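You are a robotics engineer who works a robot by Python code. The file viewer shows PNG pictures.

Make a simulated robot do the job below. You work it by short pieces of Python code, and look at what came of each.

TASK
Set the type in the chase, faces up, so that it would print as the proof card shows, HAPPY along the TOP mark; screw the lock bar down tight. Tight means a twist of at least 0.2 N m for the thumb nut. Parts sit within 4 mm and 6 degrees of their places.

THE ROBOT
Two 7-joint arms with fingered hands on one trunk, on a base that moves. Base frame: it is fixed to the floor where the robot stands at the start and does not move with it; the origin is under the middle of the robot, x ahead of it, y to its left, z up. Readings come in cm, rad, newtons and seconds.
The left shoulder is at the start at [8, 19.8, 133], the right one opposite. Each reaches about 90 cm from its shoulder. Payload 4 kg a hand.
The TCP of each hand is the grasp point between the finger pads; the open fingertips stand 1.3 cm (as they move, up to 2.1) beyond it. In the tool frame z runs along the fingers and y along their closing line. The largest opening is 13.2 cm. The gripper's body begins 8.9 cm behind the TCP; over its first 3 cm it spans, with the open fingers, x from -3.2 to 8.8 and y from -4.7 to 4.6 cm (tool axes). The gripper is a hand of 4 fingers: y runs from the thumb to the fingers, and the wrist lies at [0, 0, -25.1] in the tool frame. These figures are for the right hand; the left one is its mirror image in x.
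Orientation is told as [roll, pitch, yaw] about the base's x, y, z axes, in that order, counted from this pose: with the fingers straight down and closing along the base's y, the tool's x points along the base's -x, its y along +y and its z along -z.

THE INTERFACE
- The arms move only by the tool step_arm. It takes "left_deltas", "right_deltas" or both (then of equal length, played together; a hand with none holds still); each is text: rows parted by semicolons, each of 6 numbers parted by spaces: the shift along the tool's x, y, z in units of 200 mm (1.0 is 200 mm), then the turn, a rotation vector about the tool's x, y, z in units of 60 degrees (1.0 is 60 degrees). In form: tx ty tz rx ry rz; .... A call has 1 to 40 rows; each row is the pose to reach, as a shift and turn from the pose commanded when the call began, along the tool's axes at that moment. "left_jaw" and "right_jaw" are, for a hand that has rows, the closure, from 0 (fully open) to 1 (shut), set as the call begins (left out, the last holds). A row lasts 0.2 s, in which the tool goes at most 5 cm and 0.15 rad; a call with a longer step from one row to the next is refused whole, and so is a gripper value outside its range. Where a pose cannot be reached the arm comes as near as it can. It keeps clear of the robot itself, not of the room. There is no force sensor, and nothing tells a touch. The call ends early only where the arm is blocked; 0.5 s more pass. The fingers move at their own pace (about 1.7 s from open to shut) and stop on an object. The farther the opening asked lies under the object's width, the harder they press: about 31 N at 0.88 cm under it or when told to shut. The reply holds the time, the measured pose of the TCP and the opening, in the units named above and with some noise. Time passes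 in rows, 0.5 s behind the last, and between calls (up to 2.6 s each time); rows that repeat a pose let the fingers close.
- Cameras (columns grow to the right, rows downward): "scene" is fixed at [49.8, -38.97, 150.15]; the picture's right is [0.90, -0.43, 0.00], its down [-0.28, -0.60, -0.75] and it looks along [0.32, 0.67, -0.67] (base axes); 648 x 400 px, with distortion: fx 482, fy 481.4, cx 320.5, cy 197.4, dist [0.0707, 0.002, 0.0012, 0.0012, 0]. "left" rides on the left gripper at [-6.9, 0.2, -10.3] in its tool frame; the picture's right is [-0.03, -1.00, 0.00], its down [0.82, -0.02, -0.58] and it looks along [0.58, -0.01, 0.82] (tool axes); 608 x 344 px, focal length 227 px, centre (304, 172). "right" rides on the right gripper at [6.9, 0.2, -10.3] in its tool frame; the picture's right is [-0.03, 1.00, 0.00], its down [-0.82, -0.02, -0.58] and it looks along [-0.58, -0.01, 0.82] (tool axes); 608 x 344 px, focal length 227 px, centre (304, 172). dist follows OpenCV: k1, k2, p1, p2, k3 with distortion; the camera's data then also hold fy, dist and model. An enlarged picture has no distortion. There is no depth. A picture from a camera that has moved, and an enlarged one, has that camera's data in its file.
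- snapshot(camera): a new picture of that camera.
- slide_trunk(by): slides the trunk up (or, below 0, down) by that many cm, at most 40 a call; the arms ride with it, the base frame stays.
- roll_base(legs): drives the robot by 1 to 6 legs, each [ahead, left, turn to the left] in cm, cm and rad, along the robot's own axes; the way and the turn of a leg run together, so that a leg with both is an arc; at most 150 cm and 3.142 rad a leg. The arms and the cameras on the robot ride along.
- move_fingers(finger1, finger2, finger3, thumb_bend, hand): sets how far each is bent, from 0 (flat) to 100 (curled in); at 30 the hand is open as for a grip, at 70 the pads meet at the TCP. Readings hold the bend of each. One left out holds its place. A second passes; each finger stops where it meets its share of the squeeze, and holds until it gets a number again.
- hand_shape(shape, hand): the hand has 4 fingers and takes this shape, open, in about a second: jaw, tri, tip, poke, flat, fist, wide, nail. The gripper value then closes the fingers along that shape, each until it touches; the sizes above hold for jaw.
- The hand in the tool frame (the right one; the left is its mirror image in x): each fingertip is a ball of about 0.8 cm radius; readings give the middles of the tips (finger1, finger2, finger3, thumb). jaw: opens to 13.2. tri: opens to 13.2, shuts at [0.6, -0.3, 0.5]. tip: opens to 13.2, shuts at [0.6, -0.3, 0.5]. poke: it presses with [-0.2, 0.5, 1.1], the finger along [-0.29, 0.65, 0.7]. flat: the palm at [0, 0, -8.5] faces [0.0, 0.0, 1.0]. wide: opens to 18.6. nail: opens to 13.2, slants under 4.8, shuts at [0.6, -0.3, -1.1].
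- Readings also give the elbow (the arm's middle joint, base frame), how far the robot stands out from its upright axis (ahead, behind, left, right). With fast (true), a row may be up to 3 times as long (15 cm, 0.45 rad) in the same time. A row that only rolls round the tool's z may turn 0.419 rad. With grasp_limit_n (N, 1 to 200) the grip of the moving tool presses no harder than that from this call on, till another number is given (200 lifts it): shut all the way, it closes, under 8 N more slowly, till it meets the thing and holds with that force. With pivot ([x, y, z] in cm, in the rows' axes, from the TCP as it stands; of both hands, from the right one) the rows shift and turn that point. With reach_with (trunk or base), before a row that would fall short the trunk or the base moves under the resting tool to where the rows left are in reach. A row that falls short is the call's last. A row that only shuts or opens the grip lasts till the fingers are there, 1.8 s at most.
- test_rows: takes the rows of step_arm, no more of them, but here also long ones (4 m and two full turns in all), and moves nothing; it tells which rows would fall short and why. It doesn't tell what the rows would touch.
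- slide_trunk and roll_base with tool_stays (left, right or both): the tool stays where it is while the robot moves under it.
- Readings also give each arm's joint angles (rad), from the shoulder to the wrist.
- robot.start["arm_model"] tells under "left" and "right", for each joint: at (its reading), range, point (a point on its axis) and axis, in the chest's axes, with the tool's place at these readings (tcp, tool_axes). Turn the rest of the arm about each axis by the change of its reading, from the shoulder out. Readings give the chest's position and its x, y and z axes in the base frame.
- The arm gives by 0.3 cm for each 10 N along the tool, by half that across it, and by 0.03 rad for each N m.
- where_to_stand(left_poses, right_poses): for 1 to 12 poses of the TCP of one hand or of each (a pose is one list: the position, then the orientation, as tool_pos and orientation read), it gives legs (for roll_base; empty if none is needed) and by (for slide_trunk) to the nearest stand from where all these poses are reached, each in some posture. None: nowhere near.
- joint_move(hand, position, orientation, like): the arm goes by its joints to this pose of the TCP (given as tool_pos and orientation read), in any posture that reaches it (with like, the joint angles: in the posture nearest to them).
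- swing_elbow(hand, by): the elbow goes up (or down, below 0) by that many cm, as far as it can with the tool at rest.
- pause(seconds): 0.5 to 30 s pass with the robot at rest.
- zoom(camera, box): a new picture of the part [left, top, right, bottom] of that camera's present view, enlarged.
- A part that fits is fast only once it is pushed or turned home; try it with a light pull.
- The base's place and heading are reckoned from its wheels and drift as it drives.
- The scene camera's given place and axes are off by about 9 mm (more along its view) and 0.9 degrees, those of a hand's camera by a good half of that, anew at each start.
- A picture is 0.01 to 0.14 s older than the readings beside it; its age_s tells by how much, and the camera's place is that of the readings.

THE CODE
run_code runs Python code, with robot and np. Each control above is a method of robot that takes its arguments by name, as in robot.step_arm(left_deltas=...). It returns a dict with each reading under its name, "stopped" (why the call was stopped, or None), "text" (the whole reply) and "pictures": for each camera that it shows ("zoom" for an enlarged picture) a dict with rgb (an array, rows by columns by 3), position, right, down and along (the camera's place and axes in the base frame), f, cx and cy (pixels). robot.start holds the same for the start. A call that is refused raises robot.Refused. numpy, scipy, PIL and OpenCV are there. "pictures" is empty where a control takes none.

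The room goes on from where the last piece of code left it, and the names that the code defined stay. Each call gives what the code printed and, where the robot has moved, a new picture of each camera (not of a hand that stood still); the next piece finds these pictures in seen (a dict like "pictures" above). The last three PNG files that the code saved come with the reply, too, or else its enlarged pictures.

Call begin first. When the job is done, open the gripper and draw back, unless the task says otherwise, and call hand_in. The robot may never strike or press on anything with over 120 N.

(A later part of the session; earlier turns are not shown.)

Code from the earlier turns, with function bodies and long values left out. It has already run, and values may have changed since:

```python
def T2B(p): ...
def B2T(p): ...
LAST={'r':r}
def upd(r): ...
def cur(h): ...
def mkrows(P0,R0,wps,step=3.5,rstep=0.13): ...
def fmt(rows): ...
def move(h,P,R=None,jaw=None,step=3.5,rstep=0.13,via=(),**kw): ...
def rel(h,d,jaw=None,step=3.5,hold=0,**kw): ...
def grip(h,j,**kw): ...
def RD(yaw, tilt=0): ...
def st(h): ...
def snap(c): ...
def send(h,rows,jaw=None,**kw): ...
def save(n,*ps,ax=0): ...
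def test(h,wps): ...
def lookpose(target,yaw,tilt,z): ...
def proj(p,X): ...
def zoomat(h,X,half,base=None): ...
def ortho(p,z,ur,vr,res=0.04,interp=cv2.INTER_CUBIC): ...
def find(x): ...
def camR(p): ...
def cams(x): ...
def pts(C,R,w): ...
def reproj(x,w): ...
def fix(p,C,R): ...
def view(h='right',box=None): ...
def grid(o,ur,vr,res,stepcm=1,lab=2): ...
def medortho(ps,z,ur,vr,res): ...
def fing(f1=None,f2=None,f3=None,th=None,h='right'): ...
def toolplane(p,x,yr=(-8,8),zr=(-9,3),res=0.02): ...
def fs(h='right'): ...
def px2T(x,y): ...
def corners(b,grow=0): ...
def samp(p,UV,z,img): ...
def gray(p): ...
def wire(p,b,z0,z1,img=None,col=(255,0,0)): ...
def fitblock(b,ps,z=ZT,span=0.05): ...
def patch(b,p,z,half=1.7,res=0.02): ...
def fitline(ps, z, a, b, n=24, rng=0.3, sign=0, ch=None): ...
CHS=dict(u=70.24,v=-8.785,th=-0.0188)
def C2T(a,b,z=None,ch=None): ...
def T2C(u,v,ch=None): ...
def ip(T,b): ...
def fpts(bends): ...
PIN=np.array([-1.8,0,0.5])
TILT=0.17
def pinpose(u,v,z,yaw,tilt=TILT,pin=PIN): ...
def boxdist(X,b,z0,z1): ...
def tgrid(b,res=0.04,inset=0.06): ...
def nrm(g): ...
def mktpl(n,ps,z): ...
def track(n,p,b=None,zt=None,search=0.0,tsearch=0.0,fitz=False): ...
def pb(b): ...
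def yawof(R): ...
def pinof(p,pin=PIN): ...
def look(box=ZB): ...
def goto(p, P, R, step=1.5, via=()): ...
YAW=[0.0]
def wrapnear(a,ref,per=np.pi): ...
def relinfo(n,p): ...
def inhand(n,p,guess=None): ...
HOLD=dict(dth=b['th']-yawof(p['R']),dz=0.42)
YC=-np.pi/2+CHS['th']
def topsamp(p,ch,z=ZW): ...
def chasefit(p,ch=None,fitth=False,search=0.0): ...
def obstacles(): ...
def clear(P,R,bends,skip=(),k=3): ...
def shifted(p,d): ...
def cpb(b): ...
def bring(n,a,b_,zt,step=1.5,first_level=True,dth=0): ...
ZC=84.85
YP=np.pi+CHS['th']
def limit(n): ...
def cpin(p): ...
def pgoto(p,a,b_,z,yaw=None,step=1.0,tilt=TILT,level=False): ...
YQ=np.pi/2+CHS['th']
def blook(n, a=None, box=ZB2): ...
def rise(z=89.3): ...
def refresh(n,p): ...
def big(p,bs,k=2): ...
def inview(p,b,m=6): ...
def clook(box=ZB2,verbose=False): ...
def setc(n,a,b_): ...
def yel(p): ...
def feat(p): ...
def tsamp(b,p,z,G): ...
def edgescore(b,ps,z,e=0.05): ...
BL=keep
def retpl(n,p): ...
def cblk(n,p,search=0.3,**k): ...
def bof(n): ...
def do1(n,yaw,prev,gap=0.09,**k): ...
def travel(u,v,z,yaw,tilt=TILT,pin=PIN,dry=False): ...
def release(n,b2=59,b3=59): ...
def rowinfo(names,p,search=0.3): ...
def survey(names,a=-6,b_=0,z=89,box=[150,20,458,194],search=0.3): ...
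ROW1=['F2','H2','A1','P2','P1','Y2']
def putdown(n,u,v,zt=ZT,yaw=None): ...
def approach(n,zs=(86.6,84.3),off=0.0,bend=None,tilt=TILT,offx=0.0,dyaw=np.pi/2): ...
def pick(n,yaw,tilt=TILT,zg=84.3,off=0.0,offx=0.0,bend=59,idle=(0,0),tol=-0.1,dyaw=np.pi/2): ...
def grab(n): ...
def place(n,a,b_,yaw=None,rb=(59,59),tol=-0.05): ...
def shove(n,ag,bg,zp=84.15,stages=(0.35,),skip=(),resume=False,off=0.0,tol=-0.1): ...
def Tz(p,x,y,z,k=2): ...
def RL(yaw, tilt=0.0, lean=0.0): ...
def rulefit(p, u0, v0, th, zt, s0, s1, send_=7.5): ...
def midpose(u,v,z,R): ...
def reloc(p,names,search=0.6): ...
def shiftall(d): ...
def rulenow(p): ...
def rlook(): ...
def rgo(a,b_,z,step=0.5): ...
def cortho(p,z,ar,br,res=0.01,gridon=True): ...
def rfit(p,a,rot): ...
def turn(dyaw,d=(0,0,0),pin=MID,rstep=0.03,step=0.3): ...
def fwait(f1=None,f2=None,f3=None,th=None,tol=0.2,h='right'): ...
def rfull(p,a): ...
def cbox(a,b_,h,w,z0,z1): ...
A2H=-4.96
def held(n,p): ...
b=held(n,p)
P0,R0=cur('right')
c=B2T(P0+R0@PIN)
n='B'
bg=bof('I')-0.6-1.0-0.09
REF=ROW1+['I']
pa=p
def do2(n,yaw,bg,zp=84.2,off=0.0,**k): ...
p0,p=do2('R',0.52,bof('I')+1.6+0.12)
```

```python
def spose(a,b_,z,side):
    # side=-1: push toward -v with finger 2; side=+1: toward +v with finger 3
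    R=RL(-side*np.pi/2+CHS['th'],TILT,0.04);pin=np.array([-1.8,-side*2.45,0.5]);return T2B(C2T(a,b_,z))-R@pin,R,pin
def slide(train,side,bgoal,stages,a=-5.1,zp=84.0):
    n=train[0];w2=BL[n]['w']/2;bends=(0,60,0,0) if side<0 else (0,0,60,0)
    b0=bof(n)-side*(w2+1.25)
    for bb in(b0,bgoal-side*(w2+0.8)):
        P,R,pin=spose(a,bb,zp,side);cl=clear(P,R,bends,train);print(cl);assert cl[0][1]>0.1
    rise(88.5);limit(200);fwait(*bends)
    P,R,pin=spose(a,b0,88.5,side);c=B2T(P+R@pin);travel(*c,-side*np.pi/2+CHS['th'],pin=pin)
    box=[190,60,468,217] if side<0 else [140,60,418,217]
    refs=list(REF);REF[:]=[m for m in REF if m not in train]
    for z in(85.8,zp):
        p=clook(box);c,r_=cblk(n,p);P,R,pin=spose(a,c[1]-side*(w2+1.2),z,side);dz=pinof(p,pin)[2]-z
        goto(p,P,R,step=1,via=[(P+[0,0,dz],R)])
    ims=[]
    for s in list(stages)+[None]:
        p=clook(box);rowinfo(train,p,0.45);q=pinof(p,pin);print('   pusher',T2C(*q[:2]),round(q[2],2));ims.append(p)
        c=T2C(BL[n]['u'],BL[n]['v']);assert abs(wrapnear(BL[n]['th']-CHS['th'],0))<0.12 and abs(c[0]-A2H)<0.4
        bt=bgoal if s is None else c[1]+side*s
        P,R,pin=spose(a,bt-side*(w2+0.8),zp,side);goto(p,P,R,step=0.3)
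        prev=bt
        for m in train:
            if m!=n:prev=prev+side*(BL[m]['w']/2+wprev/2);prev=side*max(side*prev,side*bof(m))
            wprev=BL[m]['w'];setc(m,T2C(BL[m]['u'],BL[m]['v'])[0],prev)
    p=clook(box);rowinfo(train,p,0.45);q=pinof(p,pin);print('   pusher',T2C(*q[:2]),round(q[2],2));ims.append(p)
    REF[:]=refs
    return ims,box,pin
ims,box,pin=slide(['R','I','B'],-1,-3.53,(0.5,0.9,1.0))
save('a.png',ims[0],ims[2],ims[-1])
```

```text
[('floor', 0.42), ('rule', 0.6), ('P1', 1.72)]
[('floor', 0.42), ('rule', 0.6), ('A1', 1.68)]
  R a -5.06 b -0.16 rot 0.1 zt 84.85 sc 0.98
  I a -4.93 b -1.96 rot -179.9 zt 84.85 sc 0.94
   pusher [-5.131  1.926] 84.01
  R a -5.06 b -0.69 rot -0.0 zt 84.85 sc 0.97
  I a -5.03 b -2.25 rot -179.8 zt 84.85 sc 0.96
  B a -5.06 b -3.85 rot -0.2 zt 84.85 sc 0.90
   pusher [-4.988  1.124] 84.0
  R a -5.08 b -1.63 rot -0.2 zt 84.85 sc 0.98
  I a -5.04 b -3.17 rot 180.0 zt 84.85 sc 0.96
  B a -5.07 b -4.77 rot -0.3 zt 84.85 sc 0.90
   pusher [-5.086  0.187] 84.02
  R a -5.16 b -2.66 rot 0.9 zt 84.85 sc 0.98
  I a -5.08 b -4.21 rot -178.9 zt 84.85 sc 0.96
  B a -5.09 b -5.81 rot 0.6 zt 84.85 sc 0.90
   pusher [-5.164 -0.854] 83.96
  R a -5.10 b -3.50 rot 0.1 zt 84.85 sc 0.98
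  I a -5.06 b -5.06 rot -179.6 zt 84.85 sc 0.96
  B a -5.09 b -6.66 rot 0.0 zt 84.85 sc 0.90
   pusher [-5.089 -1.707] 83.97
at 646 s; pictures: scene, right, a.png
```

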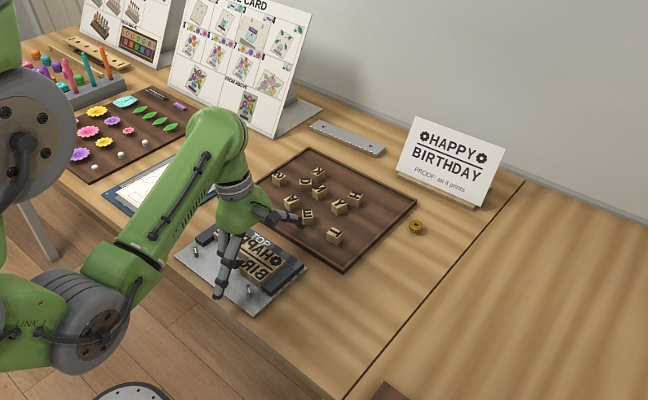

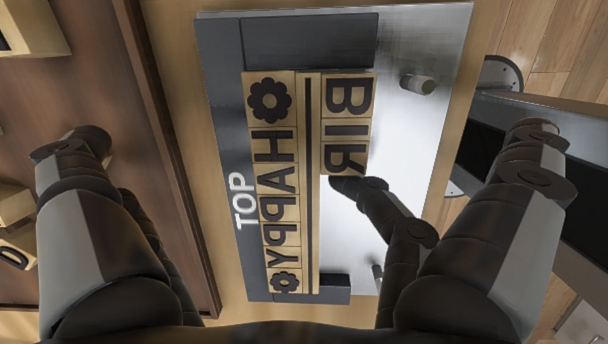

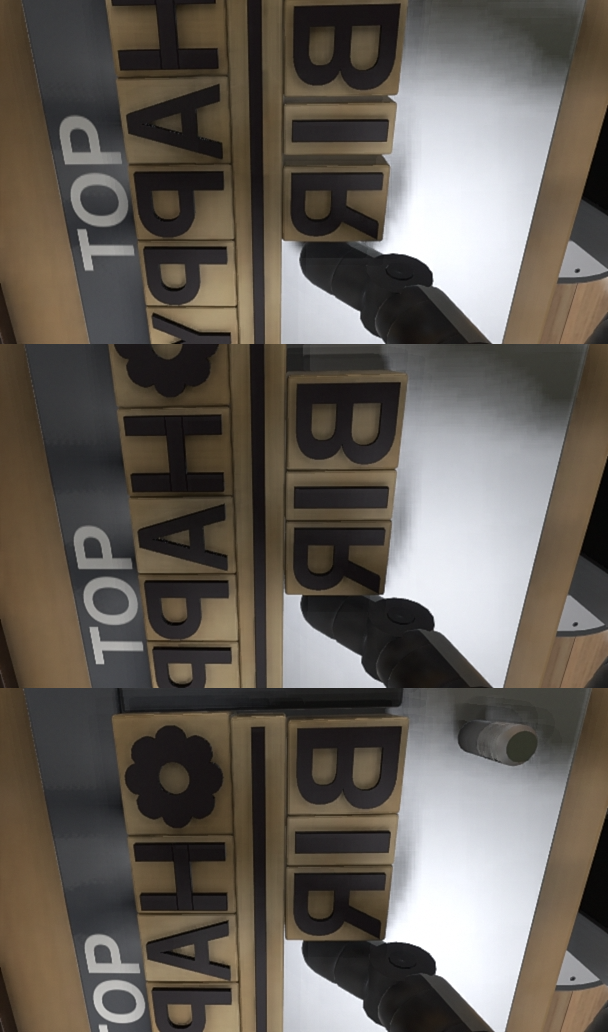

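```python
rel('right',T2B([0.03,-0.15,0]))
p=clook(box);rowinfo(['R','I','B'],p);q=pinof(p,pin);print(T2C(*q[:2]))
rel('right',T2B([0,0.5,0]));rel('right',[0,0,5],step=1.5)
P0,R0=cur('right');c=B2T(P0+R0@PIN);move('right',*pinpose(*c,YQ));YAW[0]=YQ
n='Y1';BL[n]['gw']=2.0
p=pick(n,2.9,bend=61,dyaw=0);retpl(n,look());p0=grab(n)
print(clear(*pinpose(*C2T(-5.15,4.65),84.4,YP),(0,62,62,0),[n]),clear(*pinpose(*C2T(-5.15,4.65),84.05,YP),(0,65,65,0),[n]))
save('a.png',p,p0)
```

```text
R a -5.07 b -3.66 rot 0.1 zt 84.85 sc 0.97
  I a -5.06 b -5.22 rot -179.9 zt 84.85 sc 0.96
  B a -5.08 b -6.81 rot -0.1 zt 84.85 sc 0.90
[-5.017 -1.862]
Y1 yaw 2.90 [('N', 0.68), ('K', 1.09), ('H1', 2.35)]
  Y1 u 87.96 v -14.69 th -13.8 zt 84.74 sc 0.98 off x 0.08 y 0.06 z 89.43 yawerr 0.1
  Y1 u 87.96 v -14.78 th -14.0 zt 84.74 sc 0.96 off x -0.04 y -0.02 z 86.24 yawerr -0.1
  Y1 u 87.95 v -14.82 th -14.2 zt 84.74 sc 0.96 off x 0.09 y 0.06 z 84.31 yawerr 0.6
660.0 [0.0, 64.0, 64.0, 12.0] 19.19 [[1.8, 10.37, -1.32], [-1.77, 1.58, 0.68], [-1.79, -1.52, 0.82], [1.88, -10.36, -1.37]]
Y1 in hand u 88.11 v -14.68 th -14.3 zt 87.32 sc 1.00 0.4854419553592777
[('wallL', 0.15), ('rule', 0.63), ('floor', 0.82)] [('wallL', 0.21), ('floor', 0.47), ('rule', 0.63)]
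at 662 s; pictures: scene, right, a.png
```

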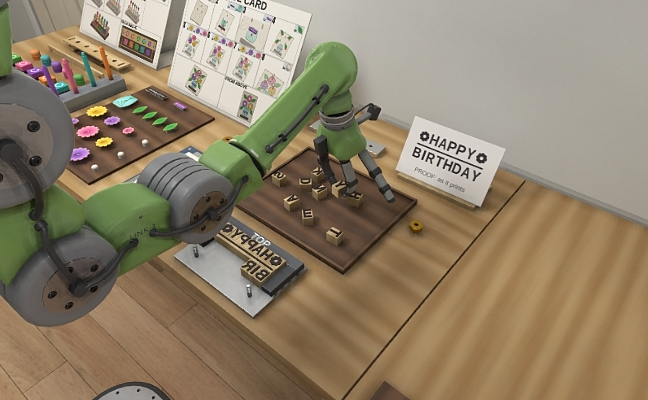

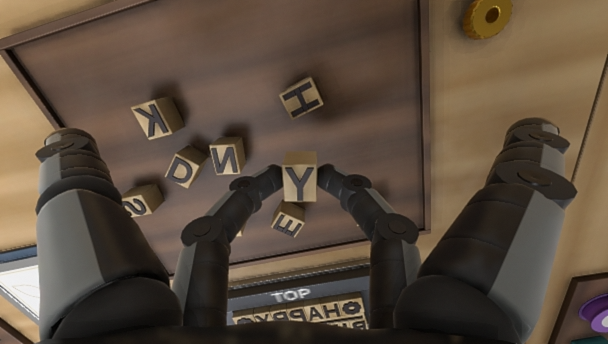

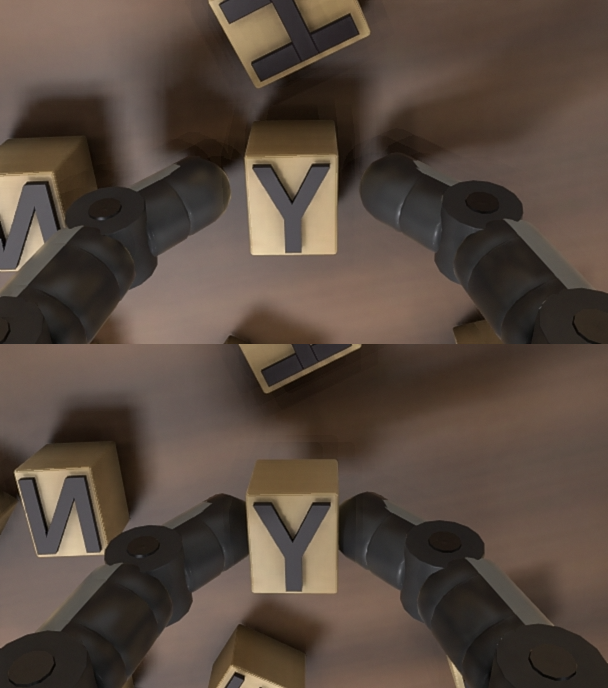

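```python
setc('R',-5.06,-3.6);setc('I',-5.05,-5.18);setc('B',-5.07,-6.77)
REF=list(ROW1)
pa=place('Y1',-5.2,4.45,yaw=np.pi,rb=(61.5,61.5))
REF=ROW1+['Y1']
p0,p=do2('A2',1.35,bof('Y1')-2.0-0.12);save('a.png',pa,p0,p)
```

```text
place yaw 3.13 [('wallL', 0.22), ('rule', 0.66), ('floor', 0.82)]
Y1 held a -5.18 b 4.52 rot -0.8 zt 90.19 sc 0.95 dz 0.43
Y1 held a -5.30 b 4.38 rot 0.4 zt 87.50 sc 0.95 dz 0.25
Y1 held a -5.16 b 4.50 rot 0.0 zt 86.24 sc 0.95 dz 0.25
Y1 held a -5.23 b 4.47 rot 0.0 zt 85.40 sc 0.95 dz 0.26
Y1 down a -5.20 b 4.42 rot -0.1 zt 84.79 sc 0.95 dz 0.26
Y1 placed a -5.09 b 4.40 rot 0.1 zt 84.85 sc 0.98
A2 yaw 1.35 [('N', 0.63), ('D', 1.37), ('P1', 1.83)]
  A2 u 82.94 v -6.33 th 167.3 zt 84.74 sc 0.98 off x -0.03 y -0.19 z 89.26 yawerr 0.4
  A2 u 82.93 v -6.47 th 167.2 zt 84.74 sc 0.98 off x 0.13 y 0.11 z 86.21 yawerr -0.2
  A2 u 82.95 v -6.52 th 167.4 zt 84.74 sc 0.98 off x -0.10 y -0.04 z 84.25 yawerr 0.2
680.7 [0.0, 63.0, 62.0, 15.0] 18.97 [[1.8, 10.37, -1.32], [-1.85, 1.92, 0.77], [-1.76, -1.85, 0.84], [1.92, -10.06, -1.07]]
A2 in hand u 82.94 v -6.62 th 167.5 zt 87.13 sc 1.00 0.37839472783524286
place yaw -1.59 [('rule', -0.0), ('Y1', 0.31), ('P1', 0.79)]
A2 held a -7.90 b 1.99 rot -0.2 zt 89.57 sc 0.98 dz 0.28
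A2 held a -8.08 b 2.30 rot -0.2 zt 87.97 sc 0.98 dz 0.28
A2 held a -8.06 b 2.31 rot -0.3 zt 86.11 sc 0.98 dz 0.29
A2 held a -8.15 b 2.32 rot 0.3 zt 85.47 sc 0.98 dz 0.29
A2 down a -8.00 b 2.23 rot 0.3 zt 84.82 sc 0.98 dz 0.29
A2 placed a -7.93 b 2.26 rot 0.6 zt 84.85 sc 0.98
  pose fix ref0 [0. 0. 0.] -0.0
  pose fix ref0 [0. 0. 0.] -0.0
   A2 a -7.98 b 2.26 rot 0.6 zt 84.85 sc 0.98 pusher [-10.527   2.285  84.206]
   A2 a -7.55 b 2.21 rot 0.6 zt 84.85 sc 0.95 pusher [-9.615  2.19  84.194]
   A2 a -6.90 b 2.22 rot 0.5 zt 84.85 sc 0.95 pusher [-8.936  2.228 84.347]
   A2 a -5.87 b 2.24 rot 0.8 zt 84.85 sc 0.95 pusher [-7.924  2.342 84.127]
   A2 a -4.95 b 2.23 rot 0.8 zt 84.85 sc 0.95 pusher [-7.043  2.38  84.11 ] gap 0.82
A2 home a -4.97 b 2.22 rot 0.7 zt 84.85 sc 0.95
at 711 s; pictures: scene, right, a.png
```

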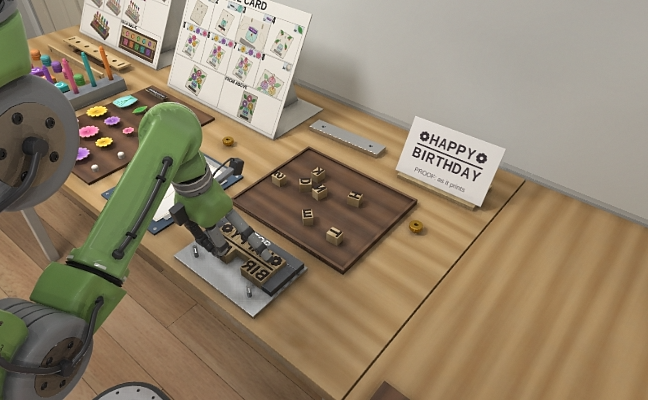

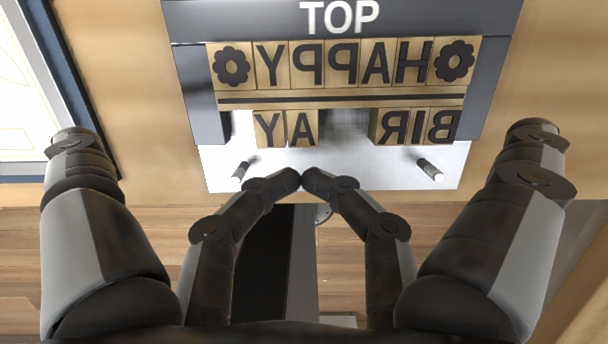

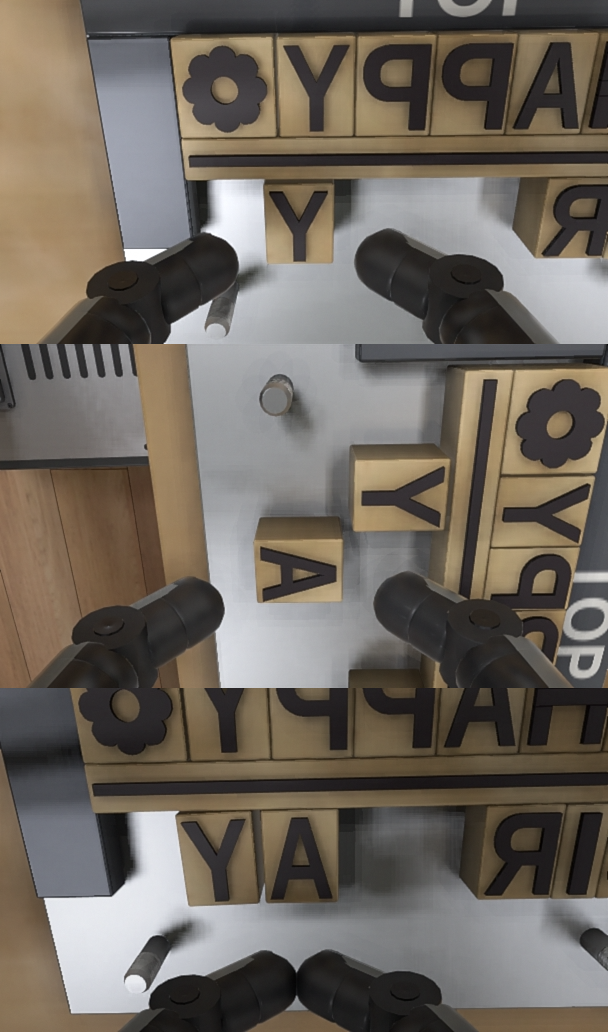

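```python
ims,box,pin=slide(['A2','Y1'],+1,4.6,(0.5,0.9),a=-5.08)
save('a.png',ims[0],ims[-1])
```

```text
[('floor', 0.42), ('rule', 0.58), ('R', 1.57)]
[('floor', 0.42), ('rule', 0.58), ('P1', 1.69)]
Traceback (most recent call last):
  File "code86", line 2, in <module>
    ims,box,pin=slide(['A2','Y1'],+1,4.6,(0.5,0.9),a=-5.08)
                ~~~~~^^^^^^^^^^^^^^^^^^^^^^^^^^^^^^^^^^^^^^
  File "code83", line 11, in slide
    P,R,pin=spose(a,b0,88.5,side);c=B2T(P+R@pin);travel(*c,-side*np.pi/2+CHS['th'],pin=pin)
                                                 ~~~~~~^^^^^^^^^^^^^^^^^^^^^^^^^^^^^^^^^^^^
  File "code50", line 11, in travel
    YAW[0]=yawof(rr);raise RuntimeError('travel fell short %.2f %.3f'%(e,er))
                     ^^^^^^^^^^^^^^^^^^^^^^^^^^^^^^^^^^^^^^^^^^^^^^^^^^^^^^^^
RuntimeError: travel fell short 1.38 0.625
at 718 s; pictures: scene, right
```

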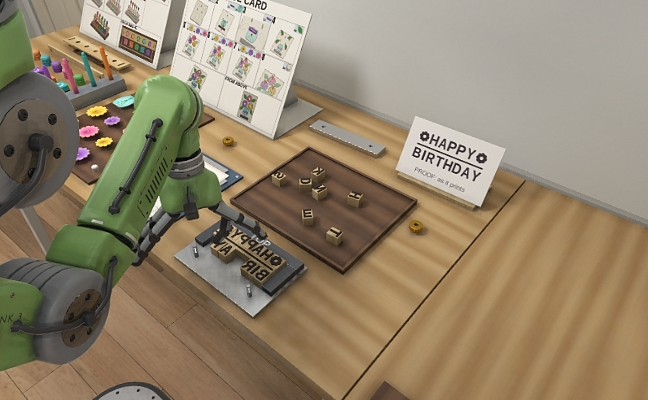

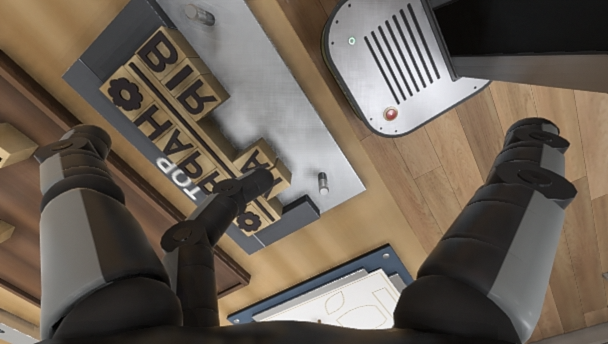

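```python
print(LAST['r']['text']);print(YAW)
```

```text
t: 718.0
left_tool_pos: [2.32, 70.66, 87.85]
left_orientation: [0.001, -0.002, 0.444]
left_width: 2.69
left_shape: jaw
left_bend: [62.0, 62.0, 62.0, 62.0]
left_fingertips: [[-1.78, 2.06, 0.53], [1.78, 2.11, 0.5], [1.82, -2.12, 0.51], [-1.83, -2.15, 0.52]]
left_joint angles: [1.745, -0.452, 1.375, 1.052, 1.068, -2.602, 0.901]
left_elbow: [19.37, 46.34, 104.12]
right_tool_pos: [57.81, 20.46, 89.15]
right_orientation: [-0.008, 0.164, 1.415]
right_width: 18.75
right_shape: fingers
right_bend: [0.0, 0.0, 60.0, 2.0]
right_fingertips: [[1.8, 10.37, -1.32], [-1.8, 10.42, -1.36], [-1.81, -2.38, 0.51], [1.95, -9.92, -1.08]]
right_joint angles: [-0.424, -1.077, 1.641, 1.368, 1.724, 2.88, -0.342]
right_elbow: [38.93, 1.89, 106.48]
right hand out of reach, approached as far as the arm can: row 16 (row 16: joint 3, 6 at its end (1 is at the shoulder); short by 0.3 cm and 0.07 rad)
right joints allow a turn about the tool's z of: [3.316, -2.618]
trunk travel left (down, up): [-67.7, 16.3]
robot x, y, heading: [25.16, 18.6, 0.436]
stands out: [39.1, 27.5, 63.1, 33.1]
chest position: [25.06, 18.6, 126.77]
chest axes: [[0.9062, 0.4228, -0.0001], [-0.4228, 0.9062, -0.0008], [-0.0002, 0.0008, 1.0]]
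[np.float64(0.9753061537673524)]
at 718 s; pictures: none, as the robot has not moved
```

```python
upd(robot.slide_trunk(by=4.5));upd(robot.pause(seconds=0.6));st('right')
ims,box,pin=slide(['A2','Y1'],+1,4.6,(0.5,0.9),a=-5.08)
save('a.png',ims[0],ims[-1])
```

```text
right T [60.796 -6.304 93.68 ] rpy [-0.007  0.163  0.977] w 18.75 q [-0.422, -1.091, 1.656, 1.36, 1.752, 2.852, -0.318]
[('floor', 0.42), ('rule', 0.58), ('R', 1.57)]
[('floor', 0.42), ('rule', 0.58), ('P1', 1.69)]
  A2 a -5.05 b 2.30 rot 0.5 zt 84.85 sc 0.98
  Y1 a -5.08 b 4.49 rot 1.4 zt 84.85 sc 0.99
   pusher [-5.152  0.183] 83.99
  A2 a -5.07 b 2.56 rot 1.8 zt 84.85 sc 0.96
  Y1 a -5.10 b 4.57 rot 1.0 zt 84.85 sc 0.99
   pusher [-5.066  0.787] 83.96
  A2 a -5.07 b 3.49 rot 1.4 zt 84.85 sc 0.96
  Y1 a -5.10 b 5.50 rot 0.6 zt 84.85 sc 0.99
   pusher [-5.017  1.721] 84.0
  A2 a -5.07 b 4.62 rot 0.8 zt 84.85 sc 0.97
  Y1 a -5.10 b 6.62 rot 0.3 zt 84.85 sc 0.99
   pusher [-5.148  2.824] 84.04
at 730 s; pictures: scene, right, left, a.png
```

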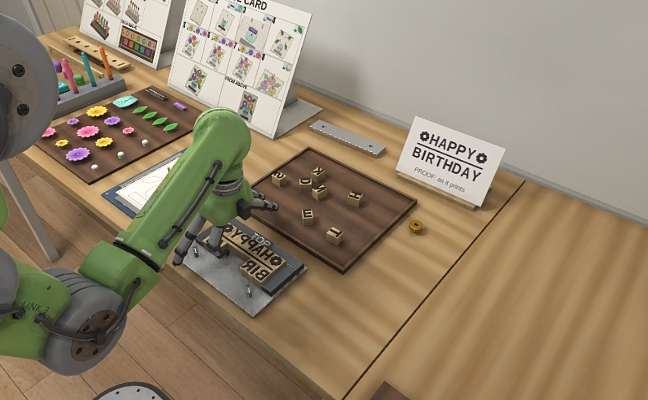

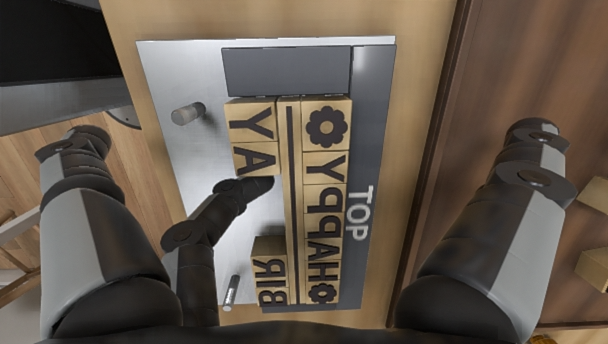

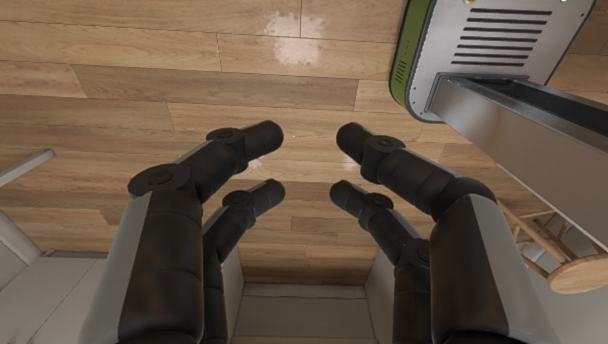

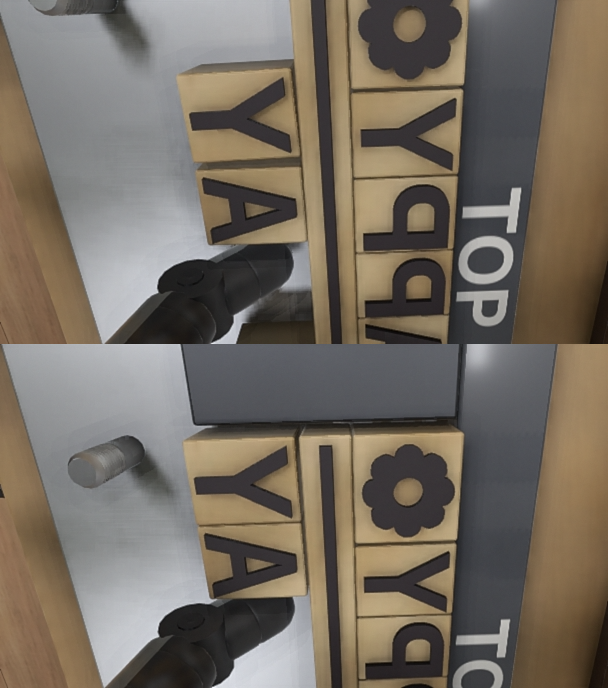

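```python
rel('right',T2B([0.02,0.1,0]))
p=clook(box);rowinfo(['A2','Y1'],p)
def unlean(y):
    rel('right',[0,0,5],step=1.5);P0,R0=cur('right');c=B2T(P0+R0@PIN);move('right',*pinpose(*c,y));YAW[0]=y
rel('right',T2B([0,-0.5,0]));unlean(YC)
REF=ROW1+['Y1','A2','R','I']
p=pick('D',0.71,off=0.12,bend=59.5,tol=0.05);retpl('D',look());pg=grab('D')
bg=bof('A2')-2.0-0.08
p0=place('D',-8.05,bg)
p=shove('D',A2H,bg,zp=84.2,stages=(0.3,0.7,1.0),skip=REF);REF.append('D')
save('a.png',pg,p0,p)
```

```text
A2 a -5.09 b 4.74 rot 1.2 zt 84.85 sc 0.96
  Y1 a -5.12 b 6.74 rot 0.5 zt 84.85 sc 0.99
D yaw 0.71 [('N', 0.25), ('S', 0.7), ('K', 0.85)]
  D u 88.99 v -5.06 th 131.0 zt 84.74 sc 0.97 off x -0.12 y -0.09 z 89.35 yawerr -0.0
  D u 89.13 v -4.93 th 130.9 zt 84.74 sc 0.97 off x -0.04 y 0.17 z 86.21 yawerr 0.2
  D u 88.96 v -4.87 th 130.6 zt 84.74 sc 0.95 off x 0.07 y 0.20 z 84.41 yawerr 0.5
744.3 [0.0, 63.0, 62.0, 30.0] 18.84 [[1.8, 10.37, -1.32], [-1.76, 2.0, 0.76], [-1.8, -1.85, 0.81], [1.85, -10.05, -1.11]]
D in hand u 89.09 v -4.80 th 130.2 zt 86.96 sc 0.99 0.13982505684359126
place yaw -1.59 [('rule', -0.0), ('A2', 0.26), ('P1', 0.78)]
D held a -8.36 b 2.53 rot -1.9 zt 89.52 sc 1.00 dz 0.13
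D held a -7.93 b 2.66 rot -0.3 zt 87.75 sc 1.00 dz 0.14
D held a -7.96 b 2.63 rot 0.3 zt 86.24 sc 1.00 dz 0.14
D held a -8.09 b 2.72 rot -0.0 zt 85.41 sc 1.00 dz 0.13
D down a -8.16 b 2.62 rot -0.1 zt 84.76 sc 1.00 dz 0.13
D placed a -7.97 b 2.68 rot 0.3 zt 84.85 sc 0.99
  pose fix ref0 [0. 0. 0.] -0.0
   D a -7.92 b 2.72 rot 0.4 zt 84.85 sc 0.89 pusher [-10.355   2.626  84.158]
   D a -7.73 b 2.65 rot -0.2 zt 84.85 sc 0.91 pusher [-9.791  2.609 84.252]
   D a -7.03 b 2.69 rot 0.2 zt 84.85 sc 0.90 pusher [-9.126  2.678 84.183]
   D a -5.95 b 2.69 rot 0.9 zt 84.85 sc 0.90 pusher [-8.019  2.647 84.238]
   D a -4.95 b 2.66 rot 0.5 zt 84.85 sc 0.89 pusher [-7.017  2.605 84.11 ] gap 0.79
D home a -4.95 b 2.65 rot 0.2 zt 84.85 sc 0.88
at 773 s; pictures: scene, right, a.png
```

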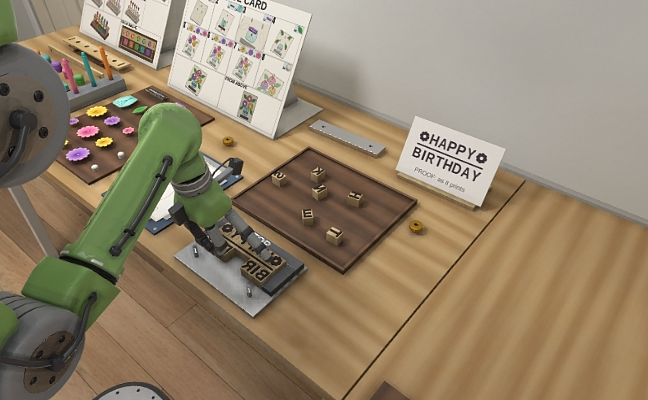

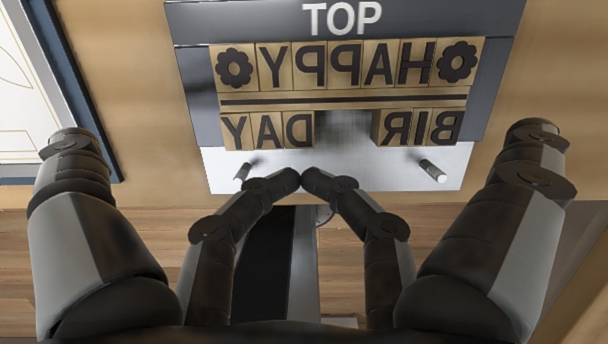

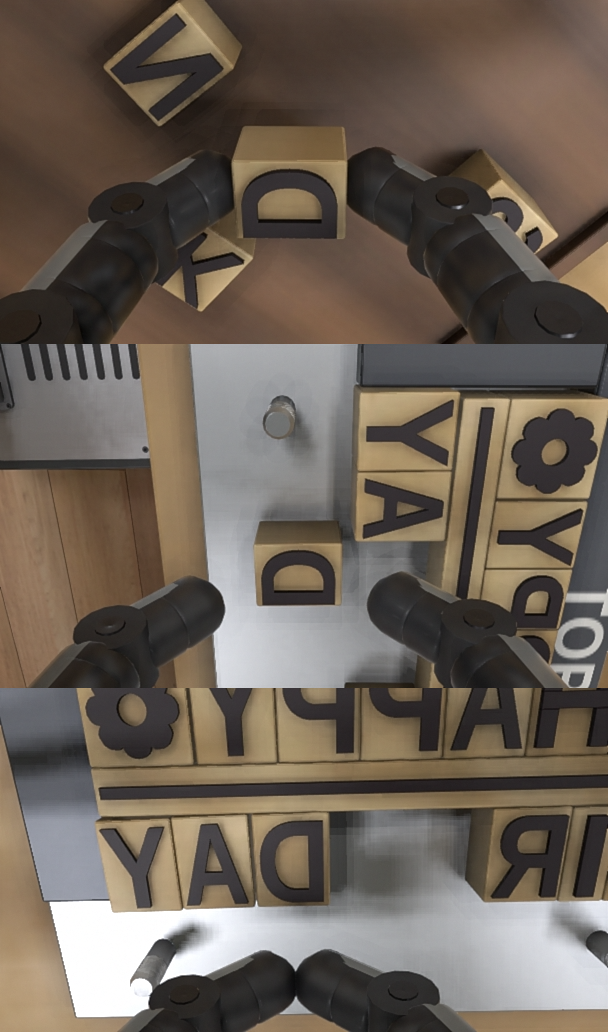

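```python
p=survey(['B','I','R','D','A2','Y1'],a=-8.5,z=88,box=[150,50,458,224])
p0,p=do2('T',0.04,bof('R')+2.0+0.07)
p=survey(['B','I','R','T','D','A2','Y1'],a=-8.5,z=88,box=[150,50,458,224])
save('a.png',big(p,[]))
```

```text
pose fix top [ 0.05  -0.085  0.162] 0.92
  B a -5.04 b -6.76 rot -0.0 zt 84.85 sc 0.94
  I a -5.02 b -5.15 rot -179.7 zt 84.85 sc 0.96
  R a -5.03 b -3.60 rot -0.2 zt 84.85 sc 0.98
  D a -5.00 b 2.64 rot -0.1 zt 84.85 sc 0.93
  A2 a -5.03 b 4.69 rot 1.5 zt 84.85 sc 0.99
  Y1 a -5.09 b 6.68 rot 0.7 zt 84.85 sc 0.98
T yaw 0.03 [('E', 1.01), ('wallT', 4.88), ('floor', 5.15)]
  T u 81.04 v -18.93 th -88.0 zt 84.74 sc 0.98 off x 0.08 y -0.03 z 89.29 yawerr -0.4
  T u 80.83 v -19.02 th -88.0 zt 84.74 sc 0.97 off x -0.03 y 0.03 z 86.06 yawerr -0.0
  T u 81.02 v -18.94 th -87.7 zt 84.74 sc 0.98 off x 0.03 y 0.06 z 84.53 yawerr -0.3
786.1 [0.0, 63.0, 63.0, 31.0] 18.51 [[1.8, 10.37, -1.32], [-1.82, 1.92, 0.84], [-1.83, -1.81, 0.84], [1.95, -9.6, -0.8]]
T in hand u 80.92 v -18.92 th -87.1 zt 87.10 sc 1.00 0.5034285542713093
place yaw 1.55 [('rule', -0.0), ('R', 0.24), ('A1', 0.76)]
T held a -8.10 b -1.39 rot 0.1 zt 89.95 sc 0.99 dz 0.39
T held a -8.17 b -1.66 rot 0.1 zt 87.85 sc 0.99 dz 0.40
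T held a -8.04 b -1.42 rot 0.0 zt 86.15 sc 0.99 dz 0.40
T held a -7.99 b -1.66 rot -0.0 zt 85.38 sc 0.99 dz 0.39
T down a -8.01 b -1.41 rot -0.1 zt 84.79 sc 0.99 dz 0.39
T placed a -8.05 b -1.47 rot 0.0 zt 84.85 sc 0.99
  pose fix ref0 [0. 0. 0.] -0.0
  pose fix ref0 [0. 0. 0.] -0.0
   T a -8.14 b -1.42 rot -0.5 zt 84.85 sc 0.97 pusher [-10.746  -1.374  84.111]
   T a -7.58 b -1.55 rot -0.3 zt 84.85 sc 0.96 pusher [-9.6   -1.657 84.429]
   T a -6.93 b -1.53 rot 0.3 zt 84.85 sc 0.95 pusher [-8.946 -1.611 84.175]
   T a -6.03 b -1.48 rot 0.3 zt 84.85 sc 0.96 pusher [-8.044 -1.643 84.285]
   T a -5.00 b -1.47 rot 0.2 zt 84.85 sc 0.95 pusher [-6.98  -1.648 84.067] gap 0.70
T home a -5.01 b -1.48 rot -0.1 zt 84.85 sc 0.94
  pose fix top [ 0.134 -0.115  0.09 ] 0.92
  B a -5.02 b -6.71 rot -0.7 zt 84.85 sc 0.94
  I a -5.00 b -5.11 rot -179.8 zt 84.85 sc 0.96
  R a -5.01 b -3.57 rot -0.2 zt 84.85 sc 0.98
  T a -5.01 b -1.47 rot 0.3 zt 84.85 sc 0.97
  D a -4.98 b 2.64 rot -0.3 zt 84.85 sc 0.92
  A2 a -4.99 b 4.68 rot 1.3 zt 84.85 sc 0.99
  Y1 a -5.05 b 6.67 rot 0.6 zt 84.85 sc 0.98
at 810 s; pictures: scene, right, a.png
```

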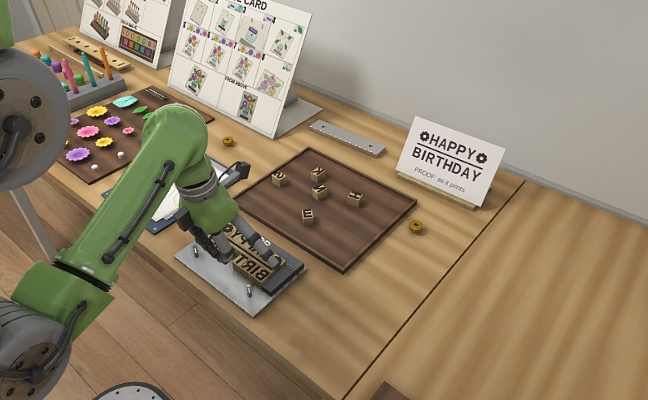

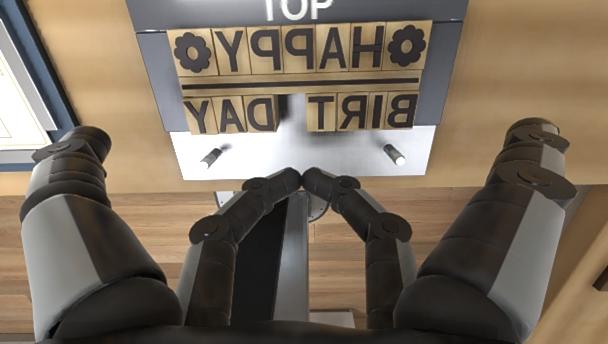

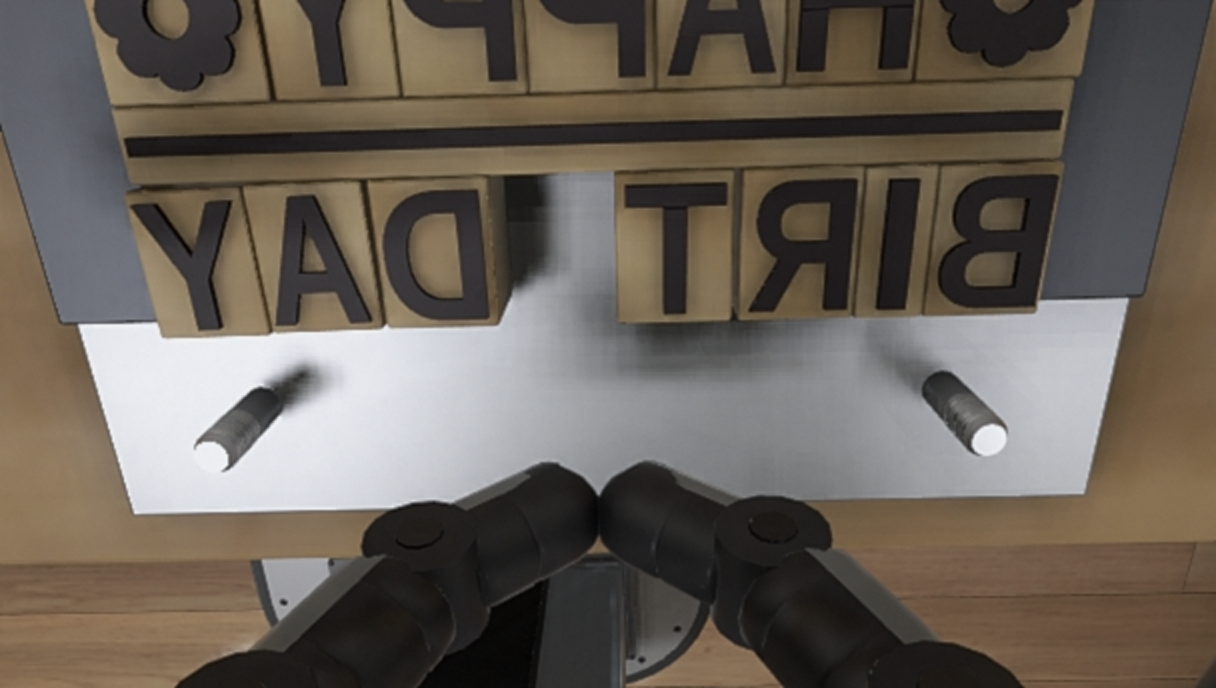

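```python
def spose2(a,b_,z,tilt=0.06):
    R=RL(np.pi/2+CHS['th'],tilt,0.03);pin=np.array([-1.8,2.45,0.5]);return T2B(C2T(a,b_,z))-R@pin,R,pin
P,R,pin=spose2(-5.1,0.58,84.2);print(clear(P,R,(0,60,0,0)))
rise(89);fwait(0,60,0,0);c=C2T(-5.1,0.58);travel(*c,89,YQ,0.06,pin=pin)
box=[190,60,468,217];REF=ROW1+['I','B']
for z in(86.0,85.2,84.2):
    p=clook(box,True);q=pinof(p,pin);print(T2C(*q[:2]),q[2]);rowinfo(['T','R'],p);P,R,pin=spose2(-5.1,0.56,z);goto(p,P,R,step=0.5,via=[(P+[0,0,q[2]-z],R)])
p=clook(box,True);q=pinof(p,pin);print(T2C(*q[:2]),q[2]);p0=p
P,R,pin=spose2(-5.05,0.17,84.2);goto(p,P,R,step=0.15)
p=clook(box,True);q=pinof(p,pin);print(T2C(*q[:2]),q[2]);rowinfo(['T','R'],p);p1=p
P,R,pin=spose2(-5.05,0.93,84.2);goto(p,P,R,step=0.2)
p=clook(box,True);q=pinof(p,pin);print(T2C(*q[:2]),q[2]);rowinfo(['T','R'],p)
save('a.png',p0,p1,p)
```

```text
[('D', 0.2), ('T', 0.23), ('rule', 0.6)]
  pose fix top [ 0.171 -0.01  -0.045] 0.95
[-5.278  0.469] 88.90690272836538
  T a -5.03 b -1.53 rot 0.2 zt 84.85 sc 0.98
  R a -5.03 b -3.63 rot -0.1 zt 84.85 sc 0.98
  pose fix top [ 0.049 -0.182  0.216] 0.95
[-5.162  0.534] 86.25720617924249
  T a -5.08 b -1.54 rot 0.6 zt 84.85 sc 0.98
  R a -5.08 b -3.65 rot 0.1 zt 84.85 sc 0.98
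  pose fix top [-0.004 -0.094 -0.006] 0.94
[-5.037  0.592] 85.06497815842391
  T a -5.06 b -1.54 rot 0.2 zt 84.85 sc 0.97
  R a -5.05 b -3.64 rot 0.0 zt 84.85 sc 0.98
  pose fix top [-0.003 -0.12   0.143] 0.93
[-5.139  0.614] 84.35819961728252
  pose fix top [-0.049 -0.089  0.096] 0.93
[-5.029  0.163] 84.10741509094204
  T a -5.08 b -1.64 rot 0.0 zt 84.85 sc 0.95
  R a -5.06 b -3.65 rot 0.1 zt 84.85 sc 0.99
  pose fix top [ 0.082 -0.025  0.2  ] 0.93
[-4.96   0.913] 84.20688232054667
  T a -5.07 b -1.62 rot 0.2 zt 84.85 sc 0.98
  R a -5.06 b -3.64 rot 0.1 zt 84.85 sc 0.98
at 822 s; pictures: scene, right, a.png
```

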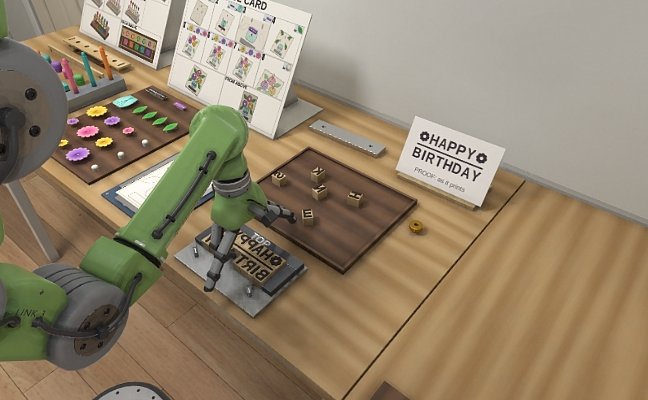

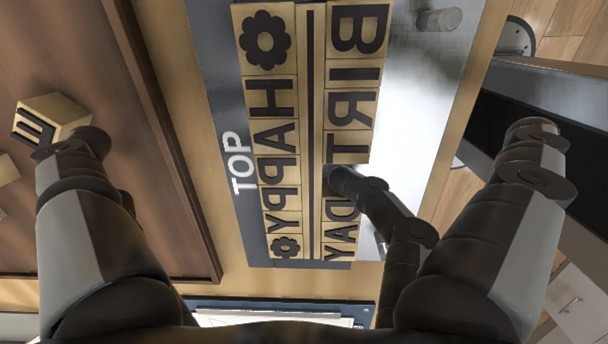

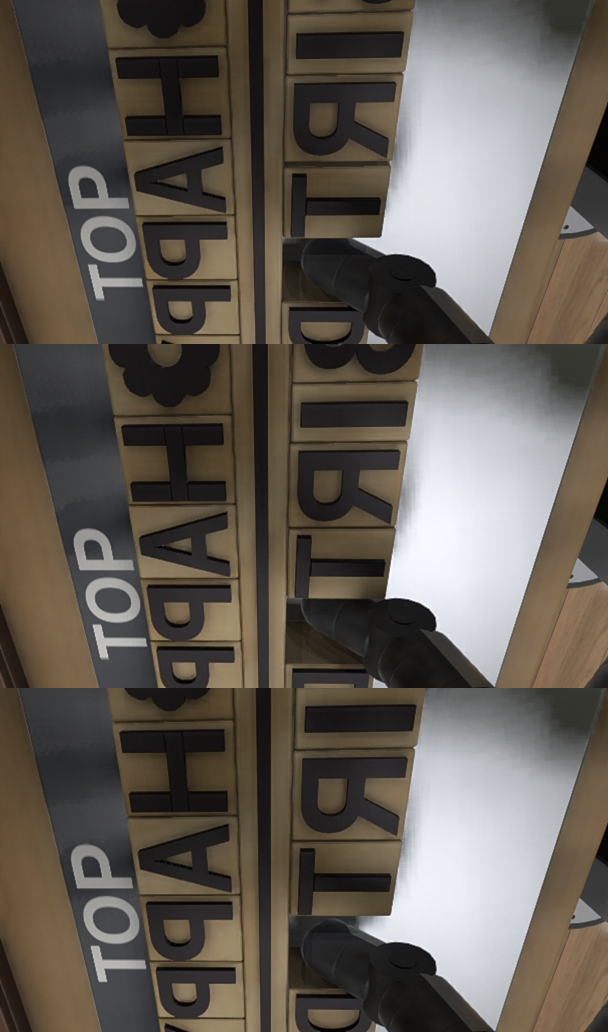

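```python
rel('right',T2B([0,-0.35,0]));unlean(YQ);fwait(0,61,61,0)
ROW2=['B','I','R','T','D','A2','Y1']
p=survey(ROW2,a=-8,z=88.5,box=[150,50,458,224]);ps=p
n='H1';BL[n]['gw']=2.0;BL[n]['sym']=True
p=pick(n,-1.37,bend=61,dyaw=0,offx=-0.5);retpl(n,look());pg=grab(n)
save('a.png',ps,pg)
```

```text
move err [0.223 0.092 0.191] 0.009
  pose fix top [0.165 0.009 0.093] 0.96
  B a -5.01 b -6.77 rot -0.2 zt 84.85 sc 0.94
  I a -4.99 b -5.16 rot -179.6 zt 84.85 sc 0.96
  R a -5.00 b -3.61 rot -0.1 zt 84.85 sc 0.98
  T a -5.02 b -1.60 rot 0.4 zt 84.85 sc 0.97
  D a -5.04 b 2.71 rot -0.7 zt 84.85 sc 0.93
  A2 a -5.05 b 4.69 rot 0.9 zt 84.85 sc 0.99
  Y1 a -5.10 b 6.68 rot 0.3 zt 84.85 sc 0.97
H1 yaw -1.37 [('E', 1.86), ('holder', 5.86), ('card', 5.88)]
  H1 u 91.96 v -15.88 th -78.6 zt 84.74 sc 0.95 off x 0.18 y 0.11 z 89.50 yawerr 0.1
  H1 u 91.89 v -15.65 th -78.6 zt 84.74 sc 0.96 off x -0.64 y -0.03 z 86.09 yawerr 0.0
  H1 u 92.03 v -15.71 th -78.5 zt 84.74 sc 0.93 off x -0.54 y -0.03 z 84.14 yawerr 0.0
845.0 [0.0, 64.0, 64.0, 20.0] 19.14 [[1.8, 10.37, -1.32], [-1.79, 1.75, 0.82], [-1.76, -1.59, 0.73], [1.83, -10.25, -1.34]]
H1 in hand u 91.93 v -15.54 th -78.3 zt 87.17 sc 1.00 0.4688908014226598
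at 847 s; pictures: scene, right, a.png
```

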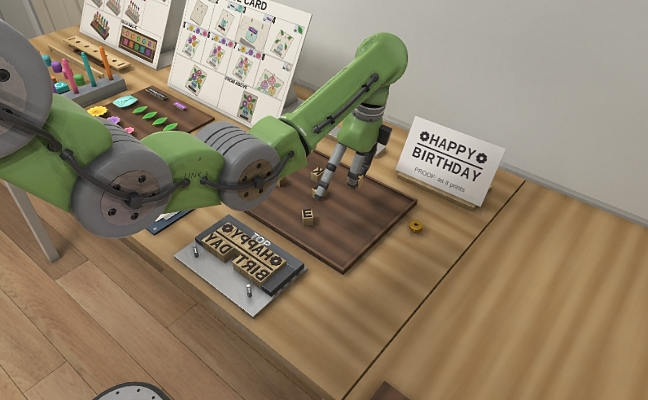

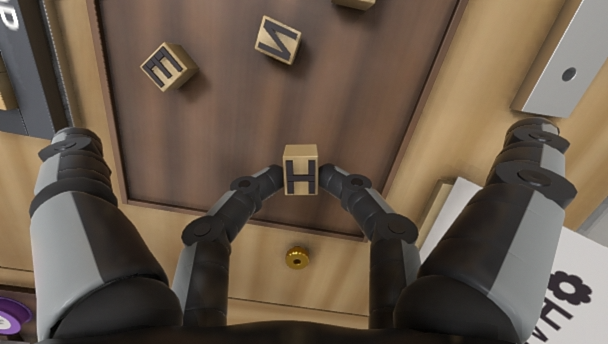

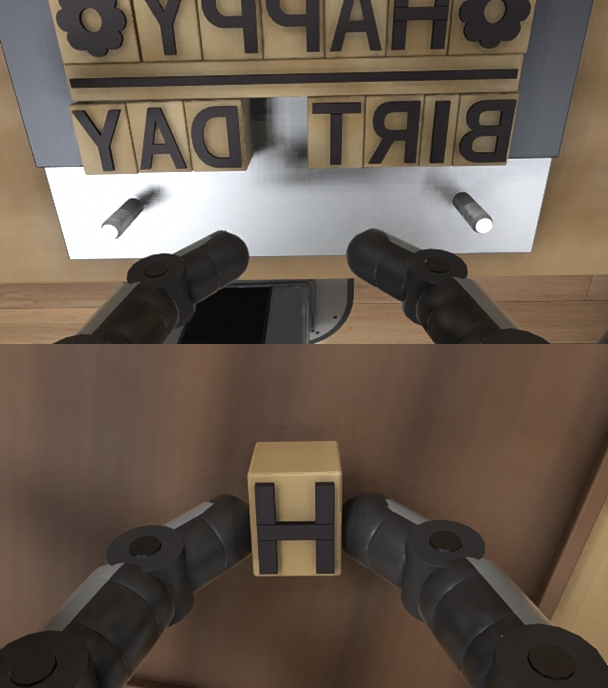

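```python
REF=ROW1+ROW2
travel(87,-14,89.3,YAW[0]);s=C2T(-8.5,0.555);travel(*s,89.3,YP)
for z in(87.5,85.8,85.05):bring(n,-8.0,0.555,z,step=0.8)
for i in range(3):
    p=clook(verbose=True);b=held(n,p);print(cpb(b));tT=track('T',p);tD=track('D',p);gc=(T2C(tT['u'],tT['v'])[1]+T2C(tD['u'],tD['v'])[1])/2;c=T2C(b['u'],b['v']);print('gap centre',gc,'err',c[1]-gc)
    if abs(c[1]-gc)<0.06:break
    rel('right',T2B([0.1,gc-c[1],0]))
p0=p
rel('right',T2B([-6.9-c[0],0.0188*(6.9+c[0]),0]),step=0.2)
p=clook(verbose=True);b=held(n,p);print(cpb(b));rowinfo(['T','D'],p)
save('a.png',p0,p)
```

```text
H1 held a -8.03 b 0.51 rot 180.0 zt 89.77 sc 0.99 dz 0.47
H1 held a -7.89 b 0.52 rot -180.0 zt 87.58 sc 0.99 dz 0.47
H1 held a -8.02 b 0.60 rot -179.8 zt 85.85 sc 0.97 dz 0.45
  pose fix ref4 [ 0.084 -0.126  0.122] -0.0
a -8.05 b 0.49 rot -179.7 zt 84.93 sc 0.98
gap centre 0.5417175662314802 err -0.04754534686113743
  pose fix top [-0.05  -0.045  0.103] 0.93
a -7.41 b 0.47 rot 173.1 zt 84.78 sc 0.96
  T a -5.00 b -1.59 rot -0.0 zt 84.85 sc 0.97
  D a -5.02 b 2.72 rot -1.5 zt 84.85 sc 0.90
at 860 s; pictures: scene, right, a.png
```

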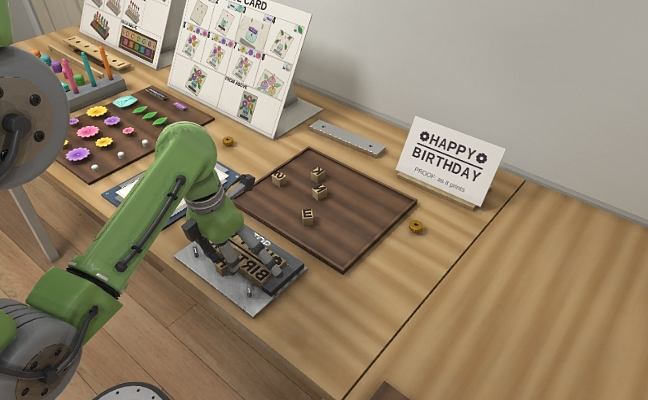

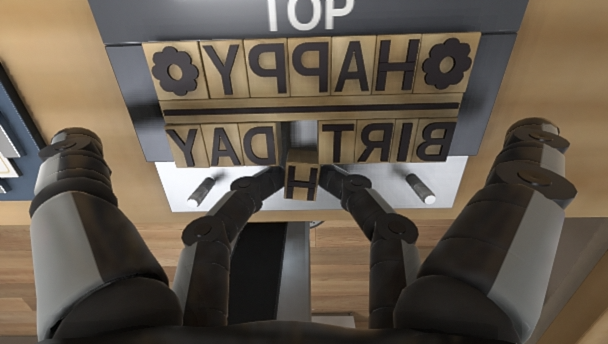

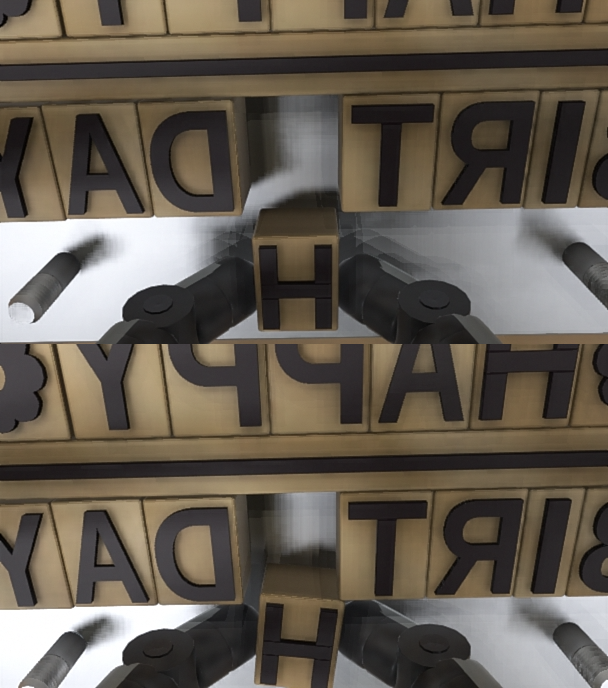

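```python
rel('right',T2B([-0.65,0,0.05]),step=0.25)
p=clook();b=held(n,p);print(cpb(b))
bring(n,-7.85,0.66,85.0,step=0.3)
p=clook(verbose=True);b=held(n,p);print(cpb(b))
pz=shifted(view('right',[250,130,350,205]),p['position']-look()['position'])
save('a.png',big(pz,[b,track('T',p),track('D',p)]))
```

```text
a -7.89 b 0.45 rot 174.1 zt 84.85 sc 0.96
H1 held a -7.89 b 0.45 rot 174.1 zt 84.86 sc 0.96 dz 0.31
  pose fix top [-0.031 -0.116 -0.083] 0.93
a -7.78 b 0.62 rot 179.5 zt 85.32 sc 0.92
at 862 s; pictures: scene, right, a.png
```

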